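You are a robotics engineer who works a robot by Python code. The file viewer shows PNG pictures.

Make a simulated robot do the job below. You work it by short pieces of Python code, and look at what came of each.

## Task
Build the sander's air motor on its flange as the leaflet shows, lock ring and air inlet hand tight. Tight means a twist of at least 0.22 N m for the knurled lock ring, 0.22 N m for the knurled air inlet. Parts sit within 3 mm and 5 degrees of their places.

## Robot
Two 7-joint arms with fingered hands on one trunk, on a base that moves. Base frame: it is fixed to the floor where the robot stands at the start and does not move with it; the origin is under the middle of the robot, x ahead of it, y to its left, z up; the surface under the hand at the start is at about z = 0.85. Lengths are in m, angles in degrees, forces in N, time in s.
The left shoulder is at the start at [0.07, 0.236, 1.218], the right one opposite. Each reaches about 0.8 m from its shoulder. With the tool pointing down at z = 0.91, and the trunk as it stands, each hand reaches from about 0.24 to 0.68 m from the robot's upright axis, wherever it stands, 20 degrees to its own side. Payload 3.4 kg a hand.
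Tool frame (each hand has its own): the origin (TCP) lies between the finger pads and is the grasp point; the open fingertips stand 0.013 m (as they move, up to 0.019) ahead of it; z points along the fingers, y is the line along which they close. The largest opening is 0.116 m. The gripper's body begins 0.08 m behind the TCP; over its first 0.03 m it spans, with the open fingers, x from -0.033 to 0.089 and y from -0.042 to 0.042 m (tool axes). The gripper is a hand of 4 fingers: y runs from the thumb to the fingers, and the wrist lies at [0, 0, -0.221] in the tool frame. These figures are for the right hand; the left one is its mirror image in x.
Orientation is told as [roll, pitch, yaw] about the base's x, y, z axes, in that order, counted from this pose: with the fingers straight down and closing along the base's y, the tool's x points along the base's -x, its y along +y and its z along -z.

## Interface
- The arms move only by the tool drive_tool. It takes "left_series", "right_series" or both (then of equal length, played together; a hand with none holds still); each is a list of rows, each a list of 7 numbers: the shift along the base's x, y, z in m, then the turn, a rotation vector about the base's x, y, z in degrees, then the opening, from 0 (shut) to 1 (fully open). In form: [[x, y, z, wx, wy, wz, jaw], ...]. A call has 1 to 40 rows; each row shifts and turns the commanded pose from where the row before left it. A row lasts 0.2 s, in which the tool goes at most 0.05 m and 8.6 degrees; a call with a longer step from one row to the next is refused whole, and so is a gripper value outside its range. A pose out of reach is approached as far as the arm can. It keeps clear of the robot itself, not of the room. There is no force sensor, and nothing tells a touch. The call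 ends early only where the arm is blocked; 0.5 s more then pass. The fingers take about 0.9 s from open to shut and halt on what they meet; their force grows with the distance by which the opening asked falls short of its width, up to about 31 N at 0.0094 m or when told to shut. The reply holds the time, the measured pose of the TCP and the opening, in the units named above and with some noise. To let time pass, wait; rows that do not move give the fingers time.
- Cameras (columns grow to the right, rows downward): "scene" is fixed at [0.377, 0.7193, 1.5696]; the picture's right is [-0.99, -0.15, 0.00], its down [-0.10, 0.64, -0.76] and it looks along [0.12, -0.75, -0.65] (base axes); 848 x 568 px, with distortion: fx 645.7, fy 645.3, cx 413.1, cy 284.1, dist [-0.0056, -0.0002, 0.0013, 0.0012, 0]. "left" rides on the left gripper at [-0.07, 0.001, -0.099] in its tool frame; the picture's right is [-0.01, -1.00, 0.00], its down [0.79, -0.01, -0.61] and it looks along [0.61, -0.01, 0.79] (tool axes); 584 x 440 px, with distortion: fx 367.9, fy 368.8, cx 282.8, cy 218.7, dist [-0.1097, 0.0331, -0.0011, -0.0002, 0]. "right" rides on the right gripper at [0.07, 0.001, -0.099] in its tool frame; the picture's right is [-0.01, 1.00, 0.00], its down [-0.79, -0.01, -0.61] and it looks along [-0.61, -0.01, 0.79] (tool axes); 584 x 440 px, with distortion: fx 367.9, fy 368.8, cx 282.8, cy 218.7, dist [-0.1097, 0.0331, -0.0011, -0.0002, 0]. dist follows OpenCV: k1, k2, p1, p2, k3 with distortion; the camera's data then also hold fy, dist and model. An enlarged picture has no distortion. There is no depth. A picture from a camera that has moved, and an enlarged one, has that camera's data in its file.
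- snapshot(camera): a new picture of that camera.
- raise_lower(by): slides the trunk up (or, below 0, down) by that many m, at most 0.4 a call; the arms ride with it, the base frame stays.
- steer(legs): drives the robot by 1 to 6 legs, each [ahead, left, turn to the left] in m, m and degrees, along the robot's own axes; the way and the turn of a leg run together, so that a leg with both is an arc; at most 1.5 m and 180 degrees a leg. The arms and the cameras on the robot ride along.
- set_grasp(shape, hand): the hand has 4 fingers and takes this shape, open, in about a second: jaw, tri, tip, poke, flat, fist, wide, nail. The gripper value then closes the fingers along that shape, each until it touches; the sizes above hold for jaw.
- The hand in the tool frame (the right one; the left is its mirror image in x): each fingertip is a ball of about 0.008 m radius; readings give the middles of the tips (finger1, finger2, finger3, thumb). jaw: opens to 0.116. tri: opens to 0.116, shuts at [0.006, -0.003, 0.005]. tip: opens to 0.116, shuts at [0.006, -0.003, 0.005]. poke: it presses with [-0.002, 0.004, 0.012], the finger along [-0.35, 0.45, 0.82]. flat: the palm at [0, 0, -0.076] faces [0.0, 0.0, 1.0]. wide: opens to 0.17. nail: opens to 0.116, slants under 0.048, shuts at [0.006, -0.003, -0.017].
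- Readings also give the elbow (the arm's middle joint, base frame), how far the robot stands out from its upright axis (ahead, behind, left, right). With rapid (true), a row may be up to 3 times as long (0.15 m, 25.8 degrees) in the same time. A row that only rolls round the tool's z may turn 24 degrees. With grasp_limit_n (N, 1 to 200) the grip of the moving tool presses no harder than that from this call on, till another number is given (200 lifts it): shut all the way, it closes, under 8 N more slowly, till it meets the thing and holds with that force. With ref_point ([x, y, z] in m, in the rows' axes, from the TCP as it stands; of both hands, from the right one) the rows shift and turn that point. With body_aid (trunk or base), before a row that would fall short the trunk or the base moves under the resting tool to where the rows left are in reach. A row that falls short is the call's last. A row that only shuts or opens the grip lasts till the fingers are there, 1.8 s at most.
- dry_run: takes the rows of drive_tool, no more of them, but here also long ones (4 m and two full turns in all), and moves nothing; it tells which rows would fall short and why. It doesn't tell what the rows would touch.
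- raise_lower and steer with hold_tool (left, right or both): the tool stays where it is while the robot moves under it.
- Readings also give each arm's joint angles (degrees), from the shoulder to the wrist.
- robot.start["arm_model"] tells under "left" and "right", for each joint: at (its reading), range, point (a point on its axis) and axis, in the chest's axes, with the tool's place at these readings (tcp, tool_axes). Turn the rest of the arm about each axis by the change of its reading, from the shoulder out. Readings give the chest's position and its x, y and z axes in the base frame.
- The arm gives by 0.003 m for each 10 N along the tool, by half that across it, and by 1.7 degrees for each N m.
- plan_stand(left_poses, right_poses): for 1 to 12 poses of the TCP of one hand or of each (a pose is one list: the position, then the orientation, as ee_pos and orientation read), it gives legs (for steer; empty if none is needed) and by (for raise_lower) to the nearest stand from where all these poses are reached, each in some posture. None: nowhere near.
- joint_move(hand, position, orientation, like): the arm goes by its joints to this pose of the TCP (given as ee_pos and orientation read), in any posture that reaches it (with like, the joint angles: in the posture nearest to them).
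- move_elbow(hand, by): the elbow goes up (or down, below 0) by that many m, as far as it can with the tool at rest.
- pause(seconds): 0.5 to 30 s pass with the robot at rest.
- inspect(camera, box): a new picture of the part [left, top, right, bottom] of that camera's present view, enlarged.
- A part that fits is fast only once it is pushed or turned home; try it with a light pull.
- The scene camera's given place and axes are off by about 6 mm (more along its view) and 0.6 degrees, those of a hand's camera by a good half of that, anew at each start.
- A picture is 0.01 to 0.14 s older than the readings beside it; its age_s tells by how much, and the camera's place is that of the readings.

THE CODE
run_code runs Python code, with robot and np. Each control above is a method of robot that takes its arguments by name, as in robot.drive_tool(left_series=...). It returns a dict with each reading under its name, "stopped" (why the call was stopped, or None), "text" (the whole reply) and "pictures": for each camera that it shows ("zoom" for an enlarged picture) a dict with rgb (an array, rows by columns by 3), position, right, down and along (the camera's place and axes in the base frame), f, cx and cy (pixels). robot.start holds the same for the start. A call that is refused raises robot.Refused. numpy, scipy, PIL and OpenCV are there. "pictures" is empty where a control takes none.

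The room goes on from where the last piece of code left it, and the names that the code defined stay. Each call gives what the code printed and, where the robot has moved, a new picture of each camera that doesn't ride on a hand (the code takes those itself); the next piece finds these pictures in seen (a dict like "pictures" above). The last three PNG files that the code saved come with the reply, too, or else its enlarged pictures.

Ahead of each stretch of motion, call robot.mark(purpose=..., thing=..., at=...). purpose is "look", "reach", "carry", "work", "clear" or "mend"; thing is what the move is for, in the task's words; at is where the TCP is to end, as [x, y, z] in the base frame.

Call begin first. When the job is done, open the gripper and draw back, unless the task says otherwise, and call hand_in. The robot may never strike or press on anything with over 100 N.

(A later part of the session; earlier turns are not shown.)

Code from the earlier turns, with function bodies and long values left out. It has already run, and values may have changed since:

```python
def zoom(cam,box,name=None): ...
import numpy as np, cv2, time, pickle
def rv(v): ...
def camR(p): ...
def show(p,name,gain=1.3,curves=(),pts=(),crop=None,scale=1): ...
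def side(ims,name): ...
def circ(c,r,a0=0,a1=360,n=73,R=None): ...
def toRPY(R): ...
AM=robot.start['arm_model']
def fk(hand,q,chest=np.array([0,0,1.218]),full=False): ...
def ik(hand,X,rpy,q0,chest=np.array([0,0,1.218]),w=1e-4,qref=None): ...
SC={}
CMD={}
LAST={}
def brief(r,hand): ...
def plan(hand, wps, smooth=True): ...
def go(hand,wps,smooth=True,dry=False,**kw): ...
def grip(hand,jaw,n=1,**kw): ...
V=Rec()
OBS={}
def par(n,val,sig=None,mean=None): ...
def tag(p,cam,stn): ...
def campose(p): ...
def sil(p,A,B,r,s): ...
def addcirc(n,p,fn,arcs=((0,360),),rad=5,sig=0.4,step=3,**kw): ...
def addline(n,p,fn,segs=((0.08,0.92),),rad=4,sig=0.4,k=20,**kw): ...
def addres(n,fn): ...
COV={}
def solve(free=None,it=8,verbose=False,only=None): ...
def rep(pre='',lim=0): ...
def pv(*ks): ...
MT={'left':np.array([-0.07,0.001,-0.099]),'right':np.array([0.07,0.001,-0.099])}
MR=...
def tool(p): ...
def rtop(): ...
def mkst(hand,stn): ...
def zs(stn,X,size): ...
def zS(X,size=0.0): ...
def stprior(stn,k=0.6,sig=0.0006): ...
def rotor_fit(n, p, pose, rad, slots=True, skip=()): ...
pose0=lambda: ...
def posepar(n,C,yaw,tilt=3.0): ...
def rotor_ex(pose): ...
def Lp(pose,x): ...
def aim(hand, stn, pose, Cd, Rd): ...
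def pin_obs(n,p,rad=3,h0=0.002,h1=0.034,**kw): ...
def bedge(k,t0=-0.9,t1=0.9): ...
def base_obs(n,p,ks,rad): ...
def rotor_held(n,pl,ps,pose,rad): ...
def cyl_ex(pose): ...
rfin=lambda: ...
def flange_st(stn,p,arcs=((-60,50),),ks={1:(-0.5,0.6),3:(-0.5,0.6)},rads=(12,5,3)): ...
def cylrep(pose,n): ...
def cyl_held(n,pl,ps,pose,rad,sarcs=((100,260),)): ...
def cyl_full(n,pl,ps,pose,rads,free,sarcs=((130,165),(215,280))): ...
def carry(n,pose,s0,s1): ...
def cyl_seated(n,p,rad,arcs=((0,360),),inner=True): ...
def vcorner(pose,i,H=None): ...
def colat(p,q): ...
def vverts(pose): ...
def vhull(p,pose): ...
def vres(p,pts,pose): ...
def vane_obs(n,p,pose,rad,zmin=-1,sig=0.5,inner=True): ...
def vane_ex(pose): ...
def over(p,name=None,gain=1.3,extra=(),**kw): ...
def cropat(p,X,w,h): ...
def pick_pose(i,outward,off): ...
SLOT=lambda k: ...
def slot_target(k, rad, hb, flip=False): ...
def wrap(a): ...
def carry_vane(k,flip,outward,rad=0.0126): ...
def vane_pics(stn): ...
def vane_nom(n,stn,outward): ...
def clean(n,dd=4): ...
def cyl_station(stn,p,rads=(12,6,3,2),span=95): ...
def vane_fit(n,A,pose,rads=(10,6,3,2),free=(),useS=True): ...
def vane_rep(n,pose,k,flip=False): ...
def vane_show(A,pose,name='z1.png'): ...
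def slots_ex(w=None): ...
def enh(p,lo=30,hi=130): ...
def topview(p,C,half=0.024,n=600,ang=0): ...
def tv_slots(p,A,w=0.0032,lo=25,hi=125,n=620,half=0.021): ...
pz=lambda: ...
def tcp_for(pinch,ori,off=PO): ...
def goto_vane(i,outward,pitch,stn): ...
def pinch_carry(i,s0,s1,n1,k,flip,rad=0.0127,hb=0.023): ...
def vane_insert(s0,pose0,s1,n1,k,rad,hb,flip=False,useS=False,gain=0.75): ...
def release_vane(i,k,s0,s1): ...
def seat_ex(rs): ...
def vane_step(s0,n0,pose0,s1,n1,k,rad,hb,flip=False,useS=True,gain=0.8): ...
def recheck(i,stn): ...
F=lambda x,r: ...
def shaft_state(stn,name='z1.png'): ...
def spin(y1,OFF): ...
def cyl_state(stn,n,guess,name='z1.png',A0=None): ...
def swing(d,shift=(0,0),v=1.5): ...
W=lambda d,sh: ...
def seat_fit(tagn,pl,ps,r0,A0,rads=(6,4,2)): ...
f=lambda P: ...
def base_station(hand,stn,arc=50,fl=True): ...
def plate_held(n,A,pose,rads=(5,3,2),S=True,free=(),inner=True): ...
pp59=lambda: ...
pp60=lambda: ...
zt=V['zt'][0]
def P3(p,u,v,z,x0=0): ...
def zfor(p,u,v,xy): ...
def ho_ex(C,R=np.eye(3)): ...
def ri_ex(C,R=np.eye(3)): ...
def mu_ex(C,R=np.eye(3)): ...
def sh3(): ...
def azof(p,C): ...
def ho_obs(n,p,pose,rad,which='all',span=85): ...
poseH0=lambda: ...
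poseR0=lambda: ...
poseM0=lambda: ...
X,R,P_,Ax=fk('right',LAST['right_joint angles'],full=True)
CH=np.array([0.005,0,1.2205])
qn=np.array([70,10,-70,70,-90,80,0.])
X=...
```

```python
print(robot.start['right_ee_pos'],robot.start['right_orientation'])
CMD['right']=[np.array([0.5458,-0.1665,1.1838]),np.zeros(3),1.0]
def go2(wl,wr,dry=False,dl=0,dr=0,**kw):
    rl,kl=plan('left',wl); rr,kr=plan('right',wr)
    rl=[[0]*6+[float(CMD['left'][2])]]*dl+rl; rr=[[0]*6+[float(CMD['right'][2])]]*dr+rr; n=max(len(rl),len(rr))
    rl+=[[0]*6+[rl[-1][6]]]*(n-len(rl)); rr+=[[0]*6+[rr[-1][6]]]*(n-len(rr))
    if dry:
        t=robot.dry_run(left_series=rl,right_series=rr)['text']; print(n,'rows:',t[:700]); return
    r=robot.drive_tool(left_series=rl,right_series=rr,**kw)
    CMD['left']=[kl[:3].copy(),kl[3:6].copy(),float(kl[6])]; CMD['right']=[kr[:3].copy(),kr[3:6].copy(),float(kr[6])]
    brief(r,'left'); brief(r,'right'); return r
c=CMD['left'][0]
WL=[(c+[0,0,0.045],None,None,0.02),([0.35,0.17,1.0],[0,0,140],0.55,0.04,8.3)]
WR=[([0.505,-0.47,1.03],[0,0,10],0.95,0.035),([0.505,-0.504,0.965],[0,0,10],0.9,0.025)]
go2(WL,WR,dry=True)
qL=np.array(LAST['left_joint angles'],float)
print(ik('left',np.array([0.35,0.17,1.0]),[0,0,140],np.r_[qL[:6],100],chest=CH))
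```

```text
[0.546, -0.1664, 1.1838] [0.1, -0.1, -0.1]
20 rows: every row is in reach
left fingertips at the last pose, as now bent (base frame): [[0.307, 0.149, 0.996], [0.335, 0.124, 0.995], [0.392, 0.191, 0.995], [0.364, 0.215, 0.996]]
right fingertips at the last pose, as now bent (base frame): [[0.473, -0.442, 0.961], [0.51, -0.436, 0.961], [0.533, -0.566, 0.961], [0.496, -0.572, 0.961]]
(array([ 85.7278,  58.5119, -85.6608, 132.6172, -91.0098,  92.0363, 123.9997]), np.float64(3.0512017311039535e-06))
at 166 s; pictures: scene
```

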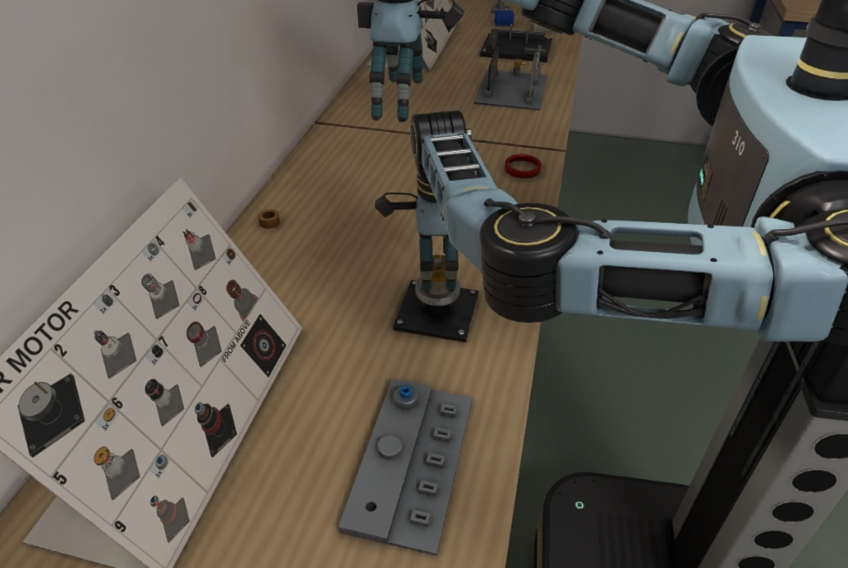

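```python
robot.mark(purpose='reach',thing='housing',at=[0.505,-0.504,0.88])
r=go2(WL,WR)
bR1=mkst('right','R1'); bL61=mkst('left','L61')
print(type(bR1))
B1={'ho':zs('R1',np.r_[V['ho'],0.885],0.15),'S':zS(np.r_[V['ho'],0.91])}
A61={'in':zs('L61',[0.485,0.139,0.875],0.08),'S':zS(V['fl']+[0,0,0.02])}
side([over(B1['ho'],gain=1.8,extra=ho_ex(np.r_[V['ho'],zt])),show(A61['in'],None,gain=1.4),show(A61['S'],None,gain=1.5,scale=0.78)],'z1.png')
```

```text
t 171.1 stop None left pos [0.3476, 0.1702, 1.0005] ori [0.0, 0.0, 139.8] gap 0.0639 q [83.7, 58.9, -82.7, 133.3, -91.2, 93.5, 124.0]
   cmd [0.35 0.17 1.  ] [  0.   0. 140.] 0.55 meas-cmd mm [-2.4  0.2  0.5] tips [[-0.0192, 0.0406, 0.0036], [0.019, 0.0403, 0.0056], [0.0193, -0.0406, 0.0048], [-0.0177, -0.0403, 0.0039]]
t 171.1 stop None right pos [0.5027, -0.5047, 0.967] ori [-0.2, 0.0, 9.7] gap 0.1063 q [89.3, 68.6, -94.4, 69.9, -88.7, 85.0, 81.6]
   cmd [ 0.505 -0.504  0.965] [ 0.  0. 10.] 0.9 meas-cmd mm [-2.3 -0.7  2. ] tips [[0.0193, 0.0599, 0.005], [-0.0193, 0.0605, 0.0044], [-0.0195, -0.0603, 0.005], [0.019, -0.0601, 0.0047]]
<class 'dict'>
at 171 s; pictures: scene, z1.png
```

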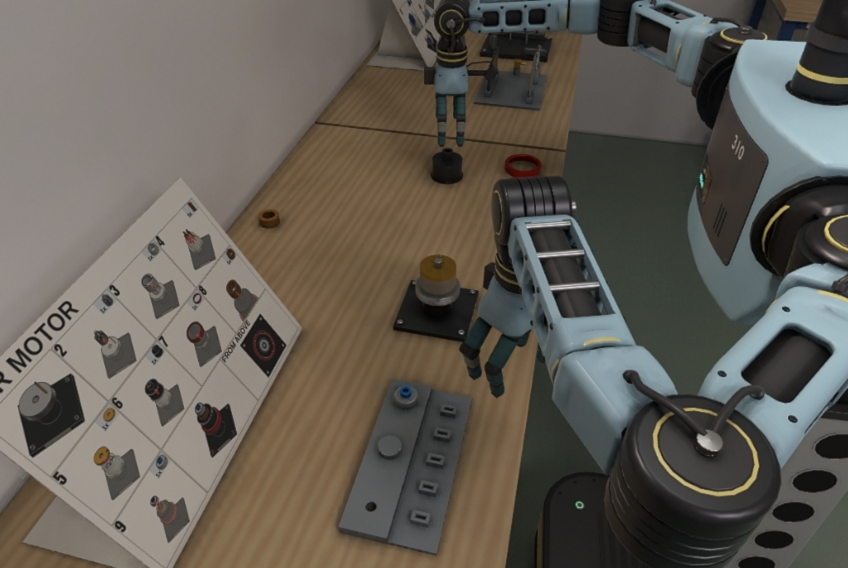

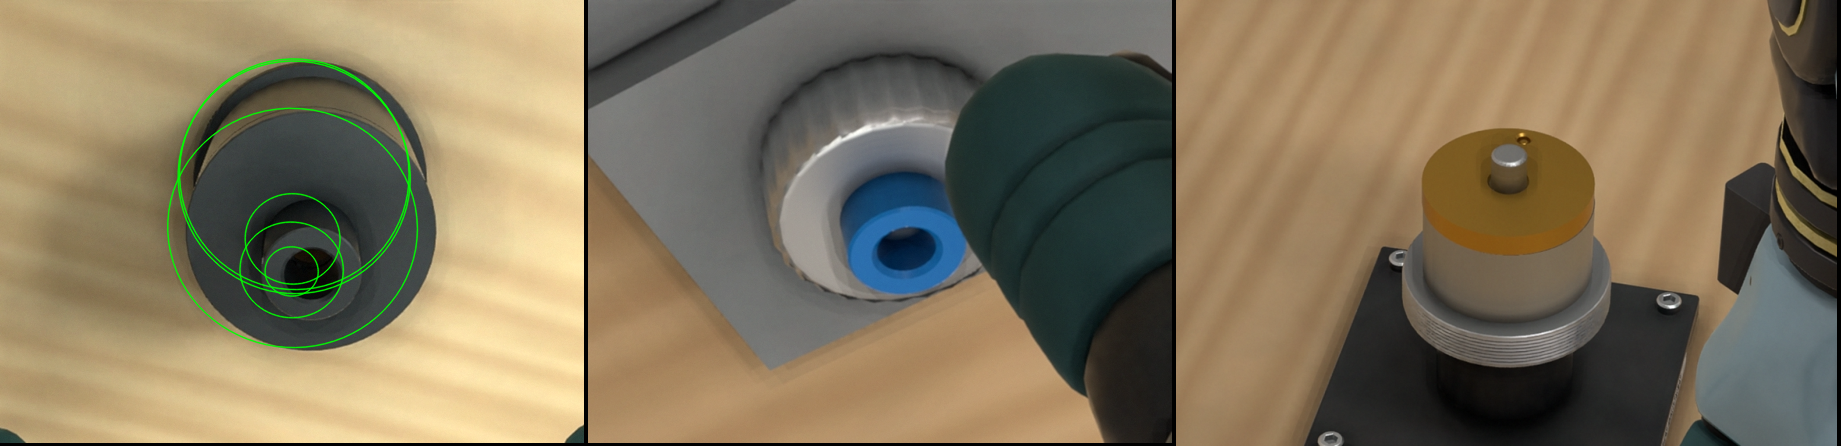

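```python
stprior('R1',0.7,0.001)
V['ho'][1]+=0.005
def ho_obs_h(n,p,pose,rad,bottom=True,sig=0.4):
    C,R=pose(); o,_=campose(p); v=R.T@(o-C); az=np.degrees(np.arctan2(v[1],v[0]))
    F=lambda hi,di:(lambda:(Lp(pose,[0,0,0 if hi is None else V['hoH'][hi]]),V['hoD'][di],pose()[1]))
    if bottom: addcirc(n+'_b',p,F(None,0),arcs=((az-65,az+65),),rad=rad,pol=1,sig=sig)
    addcirc(n+'_t',p,F(1,1),arcs=((az+95,az+265),),rad=rad,pol=1,sig=sig)
    addcirc(n+'_tn',p,F(1,1),arcs=((az-50,az+50),),rad=rad,pol=1,ch=(1,0,-0.8),thr=0.6,sig=sig*1.5)
    addcirc(n+'_i',p,F(2,3),rad=rad,pol=1,step=12,thr=0.7,sig=sig*1.5)
    addcirc(n+'_n',p,F(2,2),arcs=((az+100,az+260),),rad=min(rad,3),pol=-1,step=8,thr=0.4,sig=sig*3)
par('ho1',[V['ho'][0],V['ho'][1],zt],[0.01,0.01,0.01])
poseH1=lambda:(V['ho1'],np.eye(3))
for rad in(10,6,3,2):
    ho_obs_h('hoR1',B1['ho'],poseH1,rad); solve(free=['ho1'],only=['hoR1'])
rep('hoR1'); pv('ho1','ho'); X,Rt=tool(B1['ho']); print('tool',X,toRPY(Rt),'housing in tool',Rt.T@(V['ho1']-X)*1e3)
full=zoom('right',[0,0,584,440]); tag(full,'right','R1')
tips=np.array(LAST['right_fingertips'])
side([over(B1['ho'],gain=1.8),over(full,gain=1.5,extra=[circ(X+Rt@t,0.008) for t in tips],scale=1.0),over(B1['S'],gain=1.6,extra=ho_ex(V['ho1'])+[circ(X+Rt@t,0.008) for t in tips],scale=0.78)],'z1.png')
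```

```text
hoR1_b:n43 -0.13/0.20; hoR1_t:n56 +0.02/0.05; hoR1_tn:n33 +0.23/0.23; hoR1_i:n26 +0.49/0.49; hoR1_n:n20 -0.70/0.70
ho1 [ 505.23 -499.63  850.2 ] +- [0.05 0.04 0.14]
ho [ 505.46 -499.43] +- [0.06 0.36]
tool [ 0.5036 -0.5035  0.968 ] [-0.099  -0.0495  9.7551] housing in tool [ -2.191    3.7195 117.7556]
at 171 s; pictures: z1.png
```

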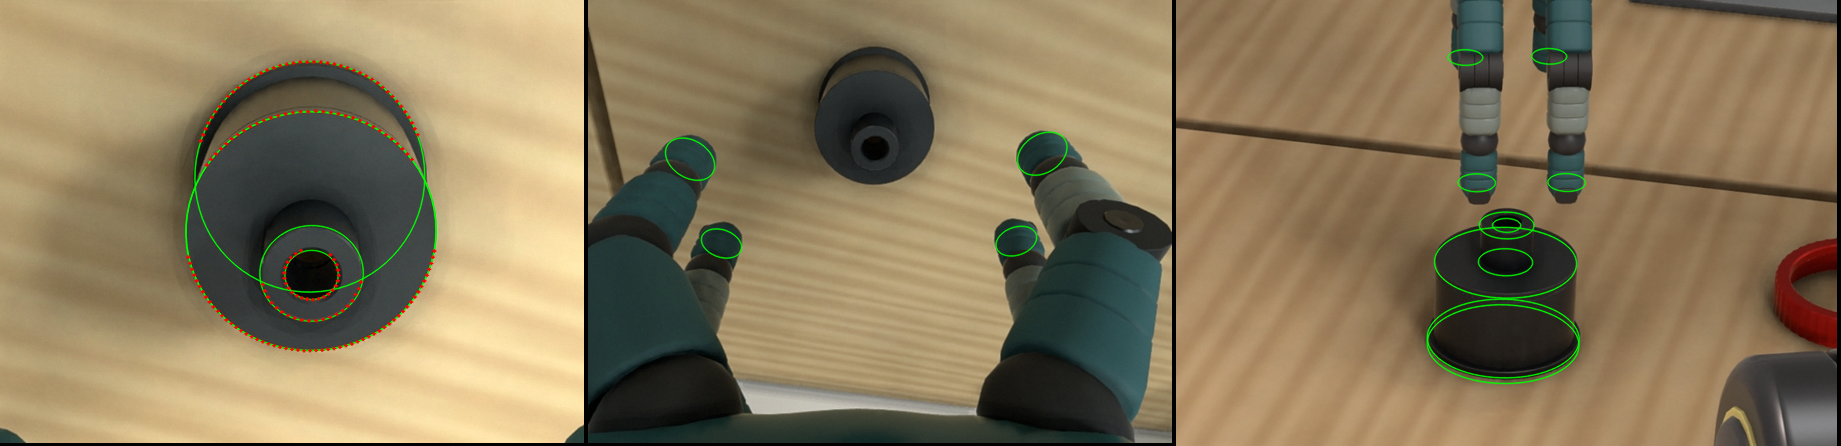

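```python
def meanpose(hand,n=6):
    P_=[]
    for i in range(n):
        p=zoom(hand,[240,180,340,255]); R=camR(p)@MR[hand].T; P_.append(np.r_[np.array(p['position'])-R@MT[hand],toRPY(R)])
    P_=np.array(P_); return P_.mean(0),P_.std(0)
m,s_=meanpose('right'); print(m,s_,(m[:3]-CMD['right'][0])*1e3)
off=np.array([-0.0010,0.0003,0.002])
tgt=np.array([0.5052,-0.4998,0.8785])-off
robot.mark(purpose='reach',thing='housing',at=[0.5052,-0.4998,0.8785])
r=go('right',[(tgt+[0,0,0.04],None,0.78,0.025),(tgt,None,0.68,0.018)])
bR2=mkst('right','R2'); stprior('R2',0.7,0.001)
B2={'ho':zs('R2',np.r_[V['ho1'][:2],0.88],0.13),'S':zS(np.r_[V['ho1'][:2],0.89])}
par('ho2',V['ho1'],[0.01]*3); poseH2=lambda:(V['ho2'],np.eye(3))
for rad in(10,6,3,2):
    ho_obs_h('hoR2',B2['ho'],poseH2,rad); solve(free=['ho2'],only=['hoR2'])
rep('hoR2'); pv('ho2'); X,Rt=tool(B2['ho']); print('tool',X,toRPY(Rt),'housing in tool',Rt.T@(V['ho2']-X)*1e3)
tips=np.array(LAST['right_fingertips'])
side([over(B2['ho'],gain=1.8,extra=[circ(X+Rt@t,0.008) for t in tips]),over(B2['S'],gain=1.6,extra=[circ(X+Rt@t,0.008) for t in tips],scale=0.78)],'z1.png')
```

```text
[ 0.5036 -0.5035  0.968  -0.099  -0.0495  9.7551] [0. 0. 0. 0. 0. 0.] [-1.4294  0.5211  2.9624]
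t 172.9 stop None right pos [0.5044, -0.499, 0.878] ori [-0.1, 0.0, 9.7] gap 0.0743 q [78.7, 64.5, -96.0, 64.8, -87.6, 73.1, 80.5]
   cmd [ 0.5062 -0.5001  0.8765] [ 0.  0. 10.] 0.68 meas-cmd mm [-1.8  1.1  1.5] tips [[0.0198, 0.0451, 0.0054], [-0.0186, 0.0451, 0.0054], [-0.0183, -0.0444, 0.0051], [0.019, -0.0457, 0.0047]]
hoR2_b:n43 -0.30/0.30; hoR2_t:n38 +0.15/0.23; hoR2_tn:n33 +0.27/0.45; hoR2_i:n30 +0.63/0.63; hoR2_n:n6 -0.48/0.48
ho2 [ 505.02 -499.69  850.73] +- [0.05 0.04 0.07]
tool [ 0.505  -0.4994  0.8796] [-0.177  -0.0098  9.6002] housing in tool [-0.0156 -0.1947 28.8877]
at 173 s; pictures: scene, z1.png
```

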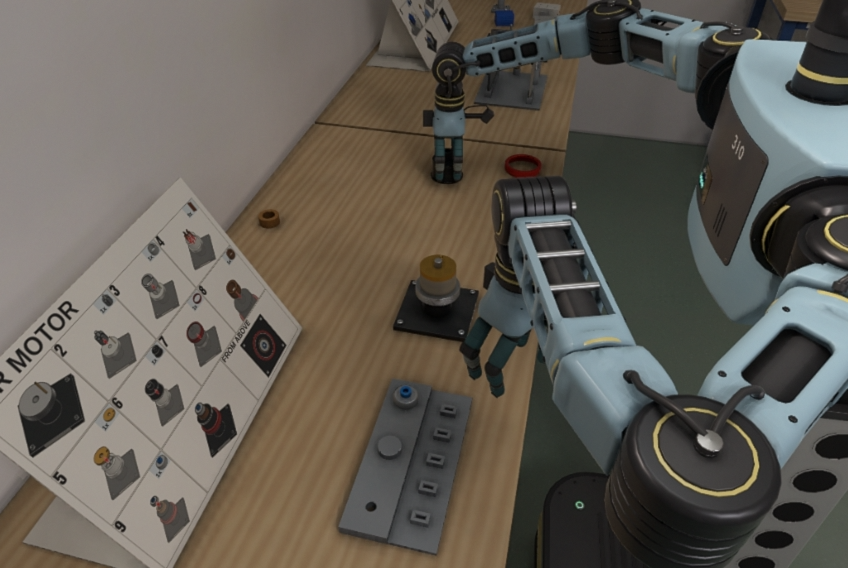

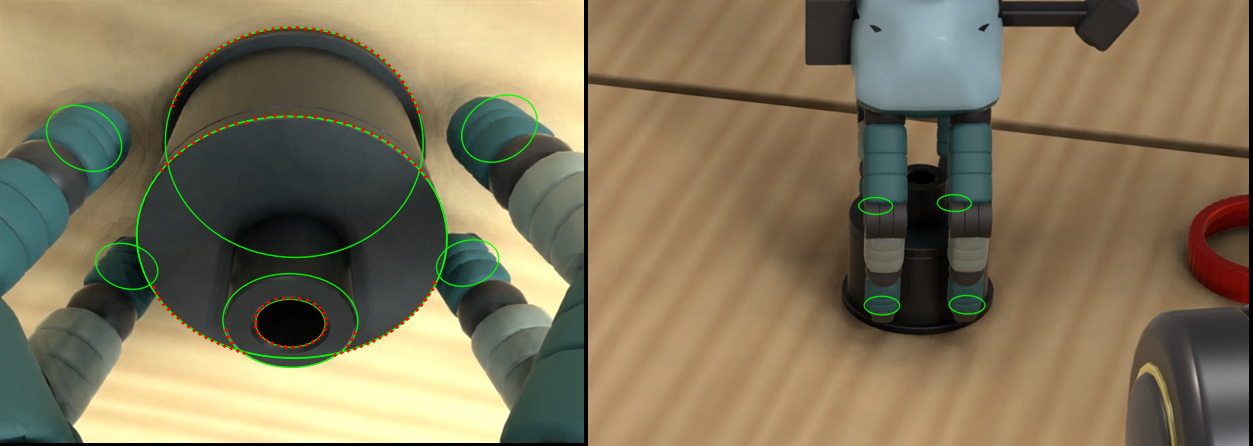

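```python
r=grip('right',0.0,grasp_limit_n=16)
bR3=mkst('right','R3'); stprior('R3',0.7,0.001); B3={'ho':zs('R3',np.r_[V['ho1'][:2],0.88],0.13)}
hv=np.array([0.4681,-0.0655,1.002])
W=[(CMD['right'][0]+[0,0,0.04],None,None,0.02),([0.475,-0.17,1.006],None,None,0.04),(hv,None,None,0.025)]
go('right',W,dry=True)
print(r['right_finger_gap'])
if 0.045<r['right_finger_gap']<0.06:
    robot.mark(purpose='carry',thing='housing',at=[0.4681,-0.0655,0.939])
    r=go('right',W)
    bR4=mkst('right','R4'); stprior('R4',0.7,0.001)
    f4=zoom('right',[0,0,584,440]); tag(f4,'right','R4'); S4=zS(V['fl']+[0,0,0.045])
    X,Rt=tool(f4); print(X,toRPY(Rt))
    side([over(f4,gain=1.5,extra=[circ(V['fl'],0.0352),circ(V['fl']+[0,0,0.038],0.029)]+ho_ex(X+Rt@[0,0,0.0289]),scale=1.5),over(S4,gain=1.6,extra=ho_ex(X+Rt@[0,0,0.0289]))],'z1.png')
```

```text
t 174.6 stop None right pos [0.5045, -0.4991, 0.8779] ori [-0.1, 0.0, 9.7] gap 0.0489 q [78.7, 64.5, -96.0, 64.8, -87.6, 73.1, 80.5]
   cmd [ 0.5062 -0.5001  0.8765] [ 0.  0. 10.] 0.0 meas-cmd mm [-1.7  1.   1.4] tips [[0.0189, 0.0327, 0.0049], [-0.0187, 0.0333, 0.0046], [-0.0195, -0.032, 0.0051], [0.0191, -0.0314, 0.0038]]
17 rows: every row is in reach
0.0489
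t 179.5 stop None right pos [0.4667, -0.065, 1.0036] ori [0.1, -0.2, 10.1] gap 0.0487 q [92.0, 27.7, -91.5, 96.3, -88.5, 89.2, 148.5]
   cmd [ 0.4681 -0.0655  1.002 ] [ 0.  0. 10.] 0.0 meas-cmd mm [-1.4  0.5  1.6] tips [[0.0181, 0.0328, 0.0044], [-0.0187, 0.0333, 0.0046], [-0.0191, -0.0314, 0.004], [0.0193, -0.0306, 0.004]]
[ 0.4684 -0.0649  1.0054] [-0.0821  0.0236 10.0394]
at 180 s; pictures: scene, z1.png
```

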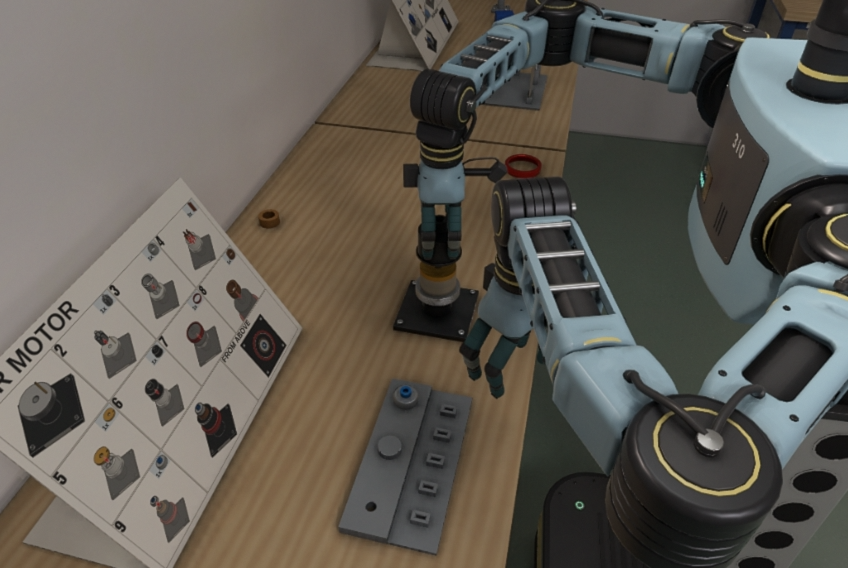

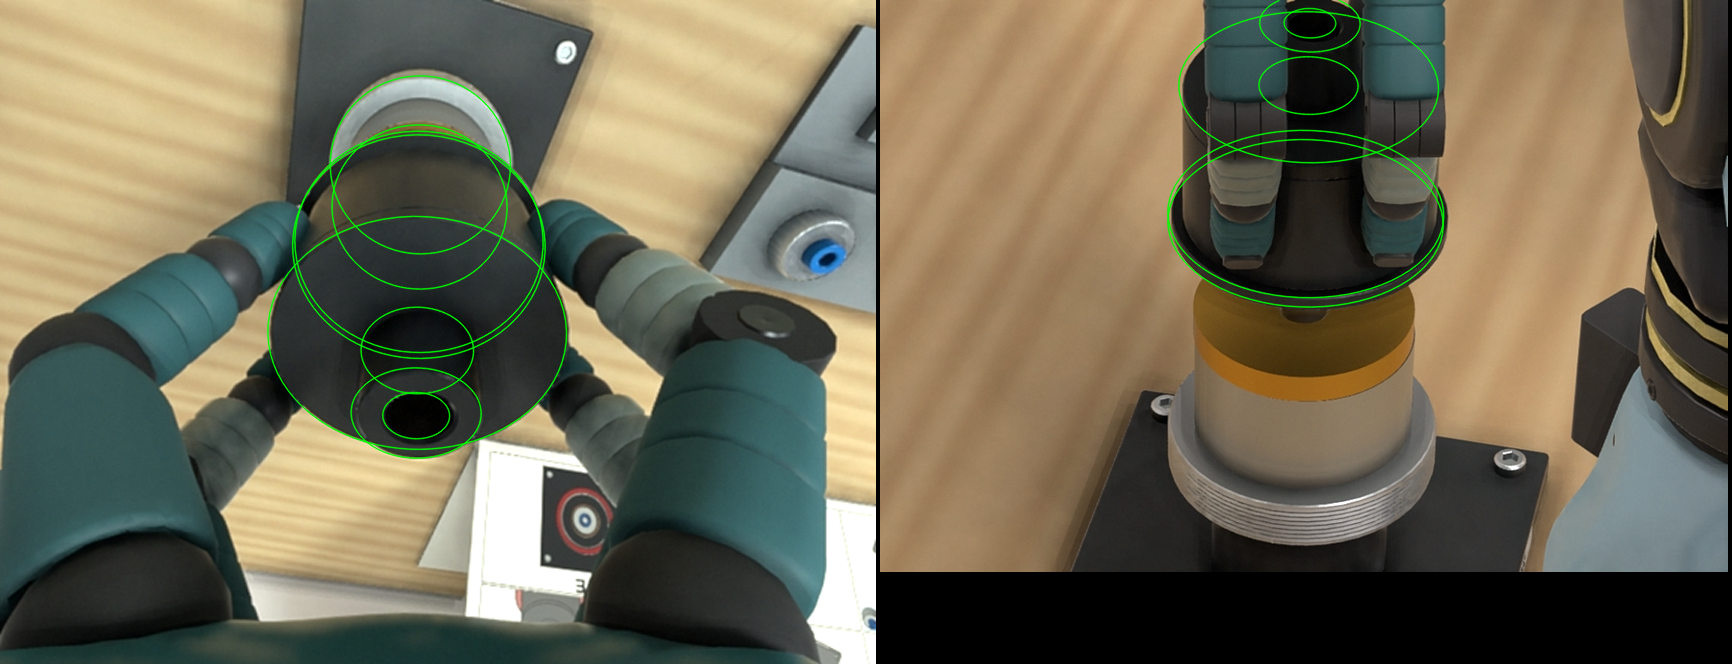

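```python
bR4,B4=base_station('right','R4')
B4['ho']=zs('R4',X+Rt@[0,0,0.0],0.12); B4['S']=zS(V['fl']+[0,0,0.075]); B4['S2']=S4
X,Rt=tool(B4['ho'])
def tiltpose(n): return lambda:(V[n][:3],rv([V[n][3],V[n][4],0]))
def mkpose(n,C,t=(0,0),s=0.004,st=0.03): par(n,np.r_[C,t],[s]*3+[st]*2); return tiltpose(n)
ph4=mkpose('ho4',X+Rt@[0,0,0.0289])
def ho_held(n,B,pose,rads=(8,5,3,2),free=()):
    for rad in rads:
        p=B['ho']; C,R=pose(); o,_=campose(p); v=R.T@(o-C); az=np.degrees(np.arctan2(v[1],v[0]))
        F=lambda hi,di:(lambda:(Lp(pose,[0,0,0 if hi is None else V['hoH'][hi]]),V['hoD'][di],pose()[1]))
        addcirc(n+'_b',p,F(None,0),arcs=((az-45,az+45),),rad=rad,pol=1,step=2)
        addcirc(n+'_t',p,F(1,1),arcs=((az+70,az+92),(az+120,az+150),(az+210,az+240),(az+268,az+290)),rad=rad,pol=1,step=2)
        addcirc(n+'_i',p,F(2,3),rad=rad,pol=1,step=12,thr=0.5,sig=1.5)
        p=B['S']; o,_=campose(p); v=R.T@(o-C); az=np.degrees(np.arctan2(v[1],v[0]))
        addcirc(n+'_Sb',p,F(None,0),arcs=((az-75,az+75),),rad=rad,pol=1,step=2)
        addcirc(n+'_Si',p,F(2,3),rad=min(rad,3),pol=1,step=12,thr=0.5,sig=1.0)
        for s_ in(-1,1):
            addline(n+f'_Ss{s_}',p,lambda s_=s_,p=p:sil(p,Lp(pose,[0,0,0.016]),Lp(pose,[0,0,0.037]),V['hoD'][1],s_),rad=rad)
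        solve(free=[n]+list(free))
    rep(n+'_'); print('housing bottom - plate centre',np.round((V[n][:3]-V['pl60'][:3])*1e3,2),'tilt',np.round(np.degrees(V[n][3:]),2),'sd',np.round(COV[n][:3]*1e3,2))
ho_held('ho4',B4,ph4)
side([over(B4['fl'],gain=1.4),over(B4['ho'],gain=2),over(B4['S'],gain=2,crop=cropat(B4['S'],V['ho4'][:3]+[0,0,0.02],360,400),scale=1.3)],'z1.png')
print(B4.keys())
```

```text
bs_R4_1:n25 -0.19/0.19; bs_R4_3:n29 +0.08/0.13
fl_top_R4:n33 -0.01/0.31
tool-cmd [-0.05 -0.29  1.68]
ho4_b:n40 -0.46/0.57; ho4_t:n45 -0.29/0.34; ho4_i:n11 -0.18/1.51; ho4_Sb:n73 -0.42/0.48; ho4_Si:n22 -0.40/1.10; ho4_Ss-1:n20 -0.39/0.42; ho4_Ss1:n8 +0.79/0.79
housing bottom - plate centre [ 0.07  0.04 27.16] tilt [ 0.45 -1.4 ] sd [0.05 0.08 0.05]
dict_keys(['fl', 'az', 'ho', 'S', 'S2'])
at 180 s; pictures: z1.png
```

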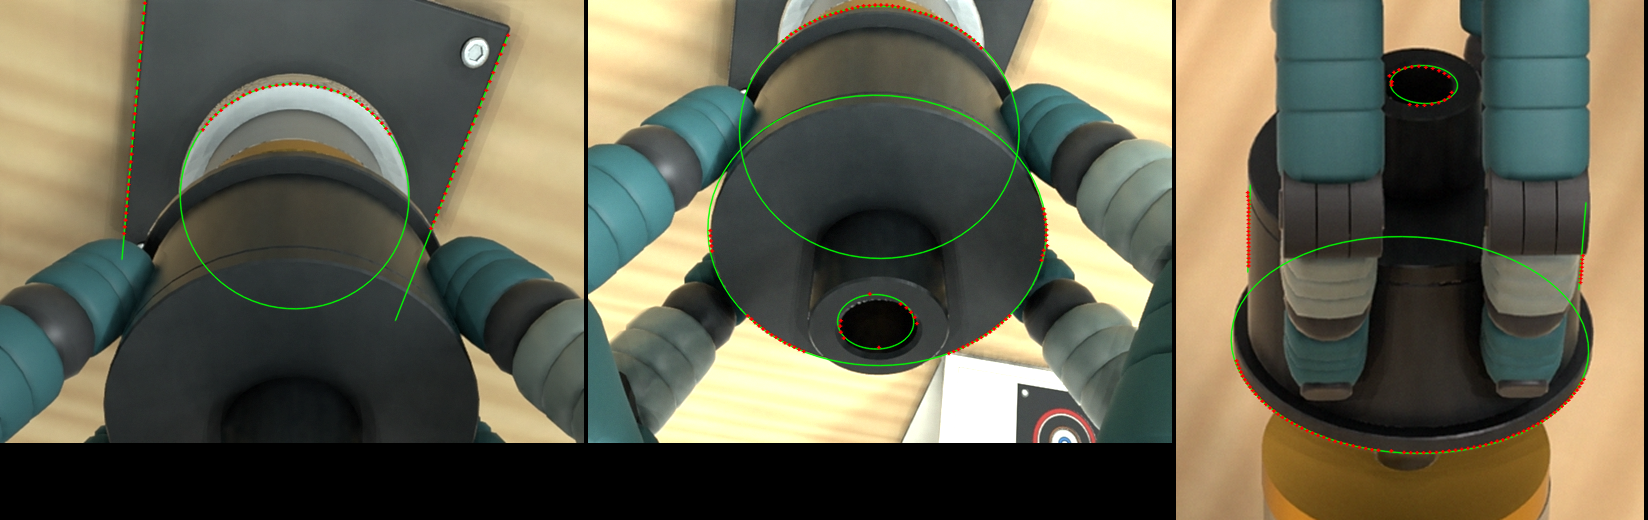

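```python
par('ho3',V['ho2'],[0.01]*3); poseH3=lambda:(V['ho3'],np.eye(3))
def ho_held(n,B,pose,rads=(8,5,3,2),free=(),scene=True,barc=45):
    for rad in rads:
        p=B['ho']; C,R=pose(); o,_=campose(p); v=R.T@(o-C); az=np.degrees(np.arctan2(v[1],v[0]))
        F=lambda hi,di:(lambda:(Lp(pose,[0,0,0 if hi is None else V['hoH'][hi]]),V['hoD'][di],pose()[1]))
        addcirc(n+'_b',p,F(None,0),arcs=((az-barc,az+barc),),rad=rad,pol=1,step=2)
        addcirc(n+'_t',p,F(1,1),arcs=((az+62,az+95),(az+120,az+155),(az+205,az+240),(az+265,az+298)),rad=rad,pol=1,step=2)
        addcirc(n+'_n',p,F(2,2),arcs=((az+158,az+202),),rad=rad,pol=1,step=4,sig=0.8)
        addcirc(n+'_tn',p,F(1,1),arcs=((az-45,az+45),),rad=min(rad,3),pol=1,ch=(1,0,-0.8),thr=0.4,sig=1.0)
        if scene:
            p=B['S']; o,_=campose(p); v=R.T@(o-C); az=np.degrees(np.arctan2(v[1],v[0]))
            addcirc(n+'_Sb',p,F(None,0),arcs=((az-80,az+80),),rad=rad,pol=1,step=2)
            addcirc(n+'_Sn',p,F(2,2),arcs=((az+140,az+220),),rad=min(rad,3),pol=1,step=6,sig=0.8)
            addcirc(n+'_Sl',p,F(0,0),arcs=((az+95,az+115),(az-115,az-95)),rad=min(rad,3),pol=1,step=2,sig=0.8)
            addline(n+'_Ss-1',p,lambda p=p:sil(p,Lp(pose,[0,0,0.016]),Lp(pose,[0,0,0.037]),V['hoD'][1],-1),rad=rad)
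        solve(free=[n]+list(free))
    rep(n+'_')
    if len(V[n])>3: print('housing bottom - plate centre',np.round((V[n][:3]-V['pl60'][:3])*1e3,2),'tilt',np.round(np.degrees(V[n][3:]),2),'sd',np.round(COV[n][:3]*1e3,2))
for k_ in('ho4_i','ho4_Si','ho4_Ss1','hoR1_i','hoR2_i','hoR1_n','hoR2_n','hoS_tn','hoS_i'): OBS.pop(k_,None)
ho_held('ho3',B3,poseH3,scene=False)
ho_held('ho4',B4,ph4)
addres('ho12',lambda:np.r_[(V['ho1']-V['ho2'])/0.0001,(V['ho2'][2]-V['ho3'][2])/0.0002,(V['ho2'][2]-0.8497)/0.0005])
FR=['ho','hoD','hoH','ho1','ho2','ho3','ho4','m_right','st_R0','st_R1','st_R2','st_R3','st_R4']
solve(free=FR); ho_held('ho3',B3,poseH3,scene=False,rads=(2,)); ho_held('ho4',B4,ph4,rads=(2,)); solve(free=FR)
rep('ho'); rep('bs_R4'); rep('fl_top_R4'); pv(*FR)
for b_,po in((B2,poseH2),(B3,poseH3),(B4,ph4)):
    X,Rt=tool(b_['ho']); C,R=po(); print('in tool',Rt.T@(C-X)*1e3,'axis',np.degrees(Rt.T@R[:,2])[:2])
print(np.round((V['ho4'][:3]-V['pl60'][:3])*1e3,2),np.degrees(V['ho4'][3:]))
side([over(B3['ho'],gain=2),over(B4['ho'],gain=2),over(B4['S'],gain=2,crop=cropat(B4['S'],V['ho4'][:3]+[0,0,0.02],360,400),scale=1.3)],'z1.png')
```

```text
ho3_b:n45 -0.06/0.17; ho3_t:n65 +0.10/0.17; ho3_n:n11 -0.07/0.07; ho3_tn:n30 +0.25/0.50
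ho4_b:n40 -0.78/0.83; ho4_t:n52 -0.41/0.46; ho4_Sb:n78 -0.24/0.41; ho4_Ss-1:n20 +0.92/0.92; ho4_n:n11 +0.30/0.38; ho4_tn:n10 -0.98/0.98; ho4_Sn:n13 -0.63/0.63; ho4_Sl:n11 -0.27/0.55
housing bottom - plate centre [-0.14  0.09 27.19] tilt [ 0.39 -0.32] sd [0.04 0.08 0.05]
ho3_b:n45 +0.00/0.20; ho3_t:n65 -0.02/0.15; ho3_n:n11 -0.02/0.03; ho3_tn:n28 +0.23/0.27
ho4_b:n45 -0.13/0.36; ho4_t:n64 -0.22/0.26; ho4_Sb:n79 -0.03/0.35; ho4_Ss-1:n20 +0.10/0.10; ho4_n:n11 -0.06/0.06; ho4_tn:n27 -0.23/0.34; ho4_Sn:n13 -0.18/0.18; ho4_Sl:n18 +0.44/0.72
housing bottom - plate centre [-0.38 -0.15 27.14] tilt [-0.24 -0.09] sd [0.04 0.08 0.04]
hoS_b:n46 +0.14/0.14; hoS_t:n32 +0.17/0.17; hoS_n:n17 +0.04/0.05; hoS_s-1:n20 +0.14/0.16; hoS_s1:n20 +0.09/0.13; hoR1_b:n43 +0.01/0.15; hoR1_t:n56 -0.04/0.07; hoR1_tn:n33 +0.07/0.10; hoR2_b:n43 -0.11/0.22; hoR2_t:n38 -0.00/0.15; hoR2_tn:n33 +0.14/0.24; ho4_b:n45 -0.08/0.27; ho4_t:n64 -0.14/0.22; ho4_Sb:n79 +0.03/0.34; ho4_Ss-1:n20 +0.05/0.05; ho3_b:n45 -0.00/0.19; ho3_t:n65 -0.02/0.15; ho3_n:n11 +0.01/0.01; ho3_tn:n28 +0.28/0.31; ho4_n:n11 +0.04/0.04; ho4_tn:n27 -0.03/0.22; ho4_Sn:n13 -0.24/0.24; ho4_Sl:n18 +0.23/0.37; ho12:[ 0.   0.  -0.1  0.1 -0.7]
bs_R4_1:n25 -0.04/0.11; bs_R4_3:n29 +0.14/0.15
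fl_top_R4:n33 +0.18/0.36
ho [ 505.44 -504.27] +- [0.05 0.14]
hoD [35.2  32.39 11.72  6.5 ] +- [0.06 0.04 0.19 4.  ]
hoH [ 4.3  42.92 62.14] +- [0.36 0.11 0.17]
ho1 [ 505.72 -500.13  849.33] +- [0.75 0.74 0.41]
ho2 [ 505.71 -500.13  849.34] +- [0.75 0.74 0.4 ]
ho3 [ 505.33 -499.68  849.32] +- [1.02 1.02 0.43]
ho4 [467.5  -65.58 975.18  -3.58  -1.22] +- [0.06 0.15 0.15 2.61 1.75]
m_right [ 1.21 -1.09 -1.61  2.37 -2.33  3.58] +- [0.27 0.24 0.32 1.09 1.13 1.07]
st_R0 [ 0.98  0.14 -0.27 -0.65  0.35 -0.34] +- [0.34 0.38 0.38 1.11 1.11 1.14]
st_R1 [ 0.85 -0.45 -1.49 -0.35  0.2   0.  ] +- [0.71 0.71 0.45 1.24 1.17 1.4 ]
st_R2 [ 1.02 -0.38 -1.7  -0.15  1.15  0.  ] +- [0.71 0.71 0.42 1.22 1.12 1.4 ]
st_R3 [ 0.77 -0.4  -1.72  0.05  0.29 -0.  ] +- [1.   1.   0.45 1.25 1.17 1.4 ]
st_R4 [-0.49 -0.92 -1.7   1.11 -1.72  0.09] +- [0.25 0.25 0.31 1.11 1.12 1.25]
in tool [ 0.2842 -0.1997 28.5792] axis [ 0.0567 -0.1743]
in tool [ 0.4936  0.3999 28.5044] axis [-0.0236 -0.1328]
in tool [ 0.385   0.356  28.4975] axis [-0.0517  0.1777]
[-0.41 -0.1  27.17] [-0.205  -0.0698]
at 180 s; pictures: z1.png
```

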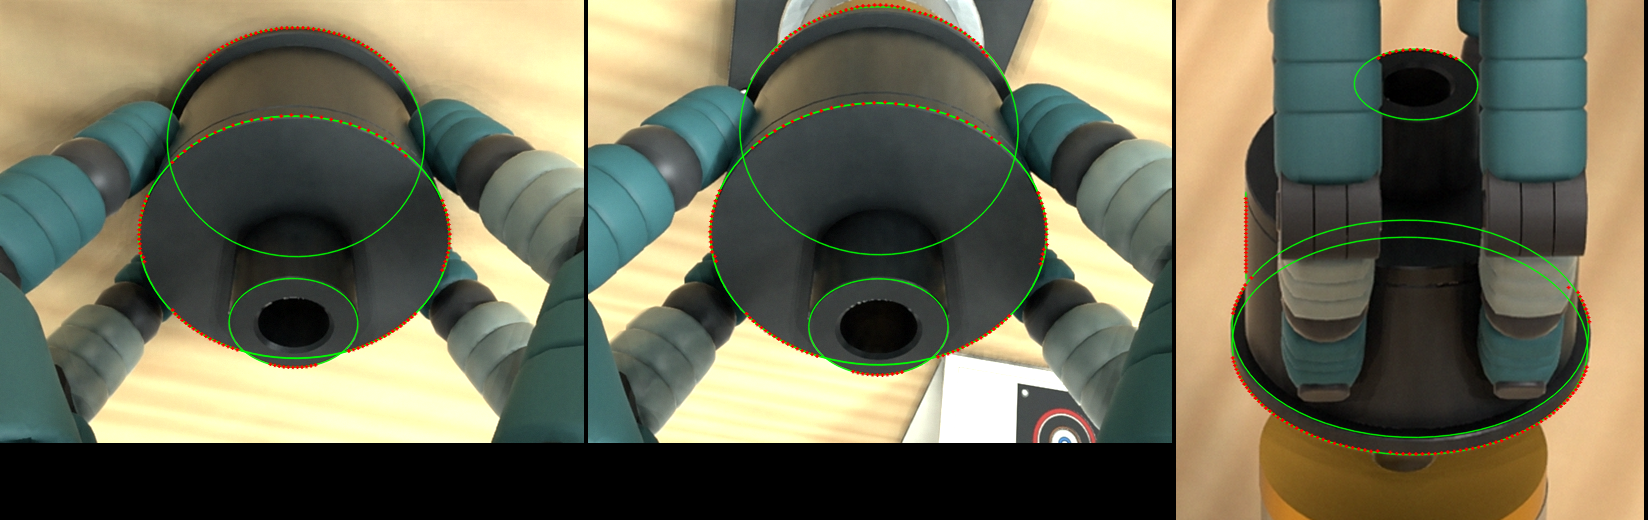

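```python
d=np.r_[V['pl60'][:2]-V['ho4'][:2],0]*0.8+[0,0,-0.024]
r=go('right',[(CMD['right'][0]+d,None,None,0.008)])
def ho_station(stn,prev,pprev,n,barc=45,fl=True):
    b,B=base_station('right',stn,fl=fl); Xp,Rp=tool(prev['ho']); B['ho']=zs(stn,tool(B['fl'])[0],0.12); X,Rt=tool(B['ho']); C,R=pprev()
    C2=X+Rt@Rp.T@(C-Xp); a=Rt@Rp.T@R[:,2]; po=mkpose(n,C2,(-a[1],a[0]),st=0.004); B['S']=zS(C2+[0,0,0.01])
    ho_held(n,B,po,rads=(4,3,2),barc=barc); C,R=po(); print('in tool',Rt.T@(C-X)*1e3); return B,po
B5,ph5=ho_station('R5',B4,ph4,'ho5')
side([over(B5['fl'],gain=1.4),over(B5['ho'],gain=2),over(B5['S'],gain=2,crop=cropat(B5['S'],V['ho5'][:3]+[0,0,0.005],360,400),scale=1.3,extra=[circ(V['pl60'][:3],0.029),circ(V['pl60'][:3]-[0,0,0.008],0.029)])],'z1.png')
```

```text
t 181.2 stop None right pos [0.4681, -0.0652, 0.9782] ori [0.0, -0.2, 10.1] gap 0.0487 q [89.8, 27.6, -93.0, 96.1, -90.7, 86.9, 148.5]
   cmd [ 0.4684 -0.0654  0.978 ] [ 0.  0. 10.] 0.0 meas-cmd mm [-0.3  0.2  0.2] tips [[0.0181, 0.0328, 0.0044], [-0.0187, 0.0333, 0.0046], [-0.0191, -0.0314, 0.004], [0.0187, -0.032, 0.0036]]
bs_R5_1:n22 -0.13/0.13; bs_R5_3:n26 +0.05/0.10
fl_top_R5:n33 -0.00/0.27
tool-cmd [-0.03 -0.63  1.86]
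ho5_b:n43 -0.37/0.40; ho5_t:n65 -0.03/0.19; ho5_n:n11 +0.19/0.19; ho5_tn:n26 -0.01/0.21; ho5_Sb:n80 +0.19/0.19; ho5_Sn:n13 -0.36/0.36; ho5_Sl:n18 +0.24/0.90; ho5_Ss-1:n20 +0.69/0.69
housing bottom - plate centre [ 0.13 -0.34  3.36] tilt [-0.28 -0.15] sd [0.04 0.07 0.04]
in tool [ 0.388   0.316  28.4862]
at 181 s; pictures: scene, z1.png
```

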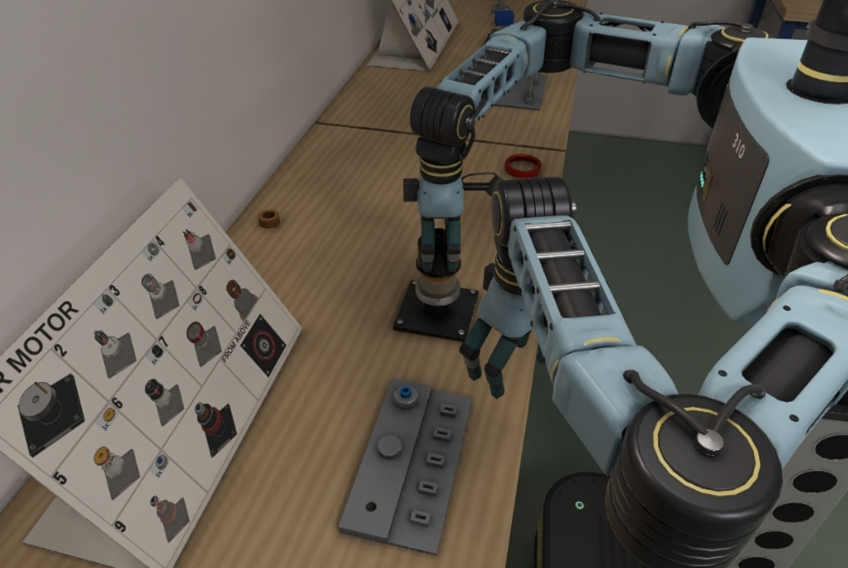

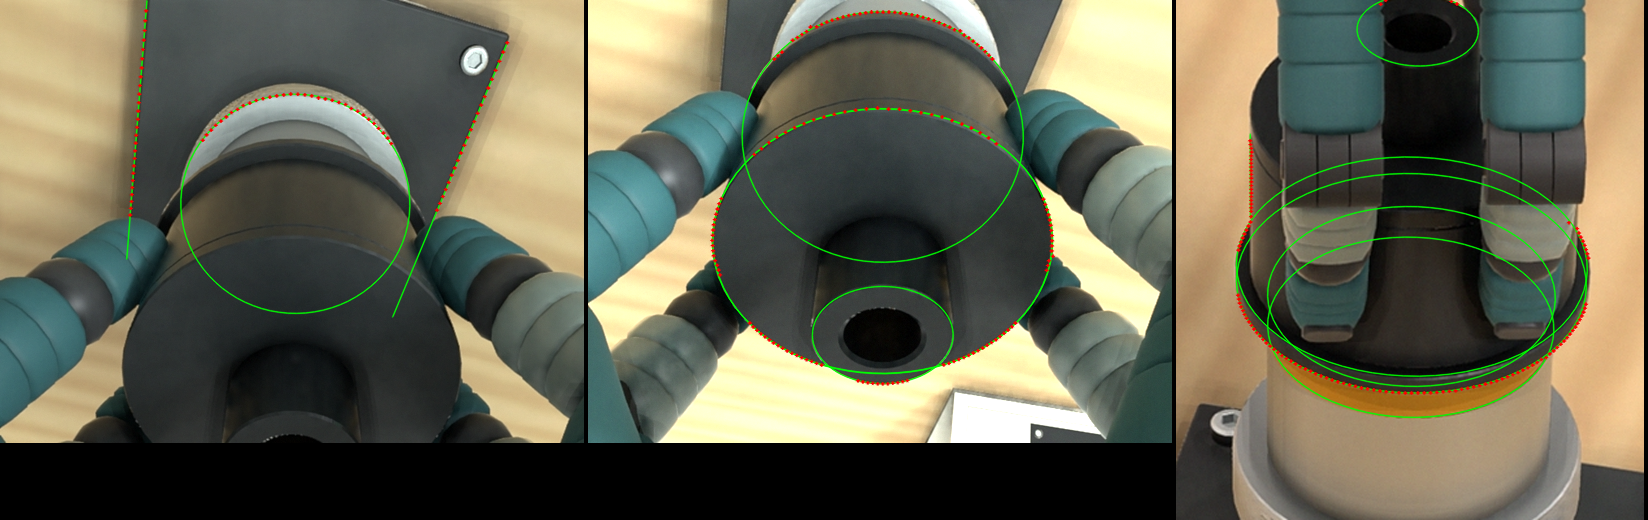

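```python
c=CMD['right'][0].copy()
r=go('right',[(c+[-0.0001,0.0003,-0.002],None,None,0.003),(c+[-0.0001,0.0003,-0.011],None,None,0.003)])
B6,ph6=ho_station('R6',B5,ph5,'ho6')
side([over(B6['fl'],gain=1.4),over(B6['S'],gain=2,crop=cropat(B6['S'],V['ho6'][:3]+[0,0,0.005],360,400),scale=1.3)],'z1.png')
```

```text
t 183.0 stop None right pos [0.4673, -0.065, 0.9678] ori [0.0, -0.2, 10.1] gap 0.0487 q [88.9, 27.4, -93.6, 95.9, -91.7, 85.9, 148.5]
   cmd [ 0.4683 -0.0651  0.967 ] [ 0.  0. 10.] 0.0 meas-cmd mm [-1.   0.1  0.8] tips [[0.0181, 0.0328, 0.0044], [-0.0192, 0.0333, 0.0039], [-0.0191, -0.0314, 0.004], [0.0187, -0.032, 0.0036]]
bs_R6_1:n20 -0.02/0.04; bs_R6_3:n25 -0.01/0.12
fl_top_R6:n33 +0.01/0.24
tool-cmd [ 0.18 -0.37  2.36]
ho6_b:n41 -0.45/0.50; ho6_t:n66 -0.11/0.21; ho6_n:n11 +0.14/0.14; ho6_tn:n28 -0.17/0.22; ho6_Sb:n80 +0.09/0.23; ho6_Sn:n13 -0.54/0.54; ho6_Sl:n18 +0.24/0.85; ho6_Ss-1:n20 +0.65/0.65
housing bottom - plate centre [ 0.15  0.18 -7.06] tilt [-0.34 -0.15] sd [0.04 0.07 0.04]
in tool [ 0.4323  0.2677 28.4108]
at 183 s; pictures: scene, z1.png
```

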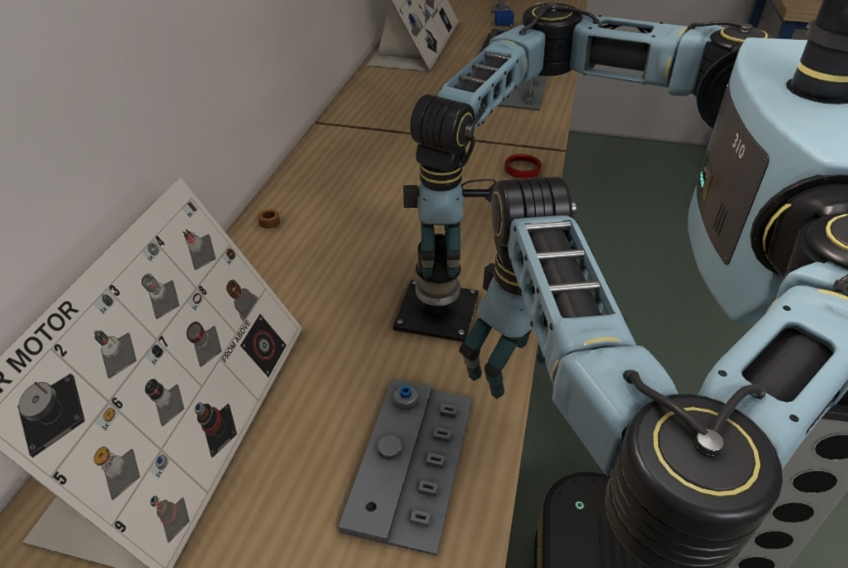

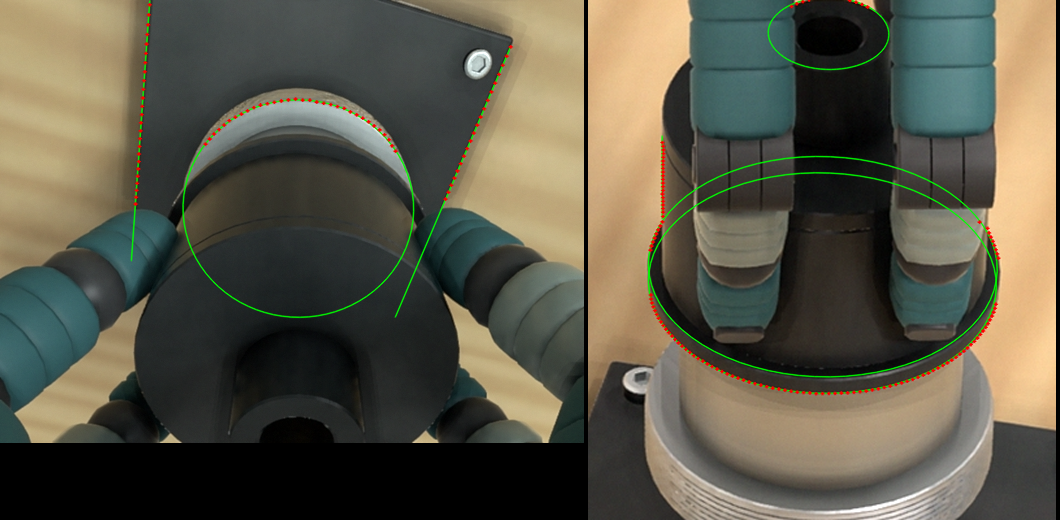

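```python
c=CMD['right'][0].copy(); dz=V['ho6'][2]-V['fl'][2]; print(dz)
r=go('right',[(c+[0,0,-0.016],None,None,0.006),(c+[0,0,-dz],None,None,0.004)])
B7,ph7=ho_station('R7',B6,ph6,'ho7',fl=False)
print('above flange',(V['ho7'][:3]-V['fl'])*1e3)
side([over(B7['fl'],gain=1.4),over(B7['S'],gain=2,crop=cropat(B7['S'],V['ho7'][:3]+[0,0,0.005],360,400),scale=1.3)],'z1.png')
```

```text
0.030956383725951997
t 185.5 stop None right pos [0.4668, -0.0653, 0.9379] ori [0.1, -0.2, 10.1] gap 0.0486 q [86.0, 27.0, -95.5, 95.0, -94.4, 82.9, 148.4]
   cmd [ 0.4683 -0.0651  0.936 ] [ 0.  0. 10.] 0.0 meas-cmd mm [-1.5 -0.2  1.9] tips [[0.0181, 0.0328, 0.0044], [-0.0192, 0.0333, 0.0039], [-0.0191, -0.0314, 0.004], [0.0187, -0.032, 0.0036]]
bs_R7_1:n17 -0.04/0.05; bs_R7_3:n22 -0.06/0.08

tool-cmd [-0.31 -0.26  2.6 ]
ho7_b:n45 -0.18/0.20; ho7_t:n66 -0.03/0.19; ho7_n:n11 +0.21/0.21; ho7_tn:n27 +0.23/0.26; ho7_Sb:n80 +0.38/0.39; ho7_Sn:n13 -0.15/0.15; ho7_Sl:n18 +0.41/0.67; ho7_Ss-1:n20 +0.48/0.48
housing bottom - plate centre [ -0.23   0.24 -37.87] tilt [-0.26 -0.06] sd [0.04 0.07 0.05]
in tool [ 0.3237  0.212  28.5025]
above flange [-0.5451 -0.1498  0.1485]
at 185 s; pictures: scene, z1.png
```

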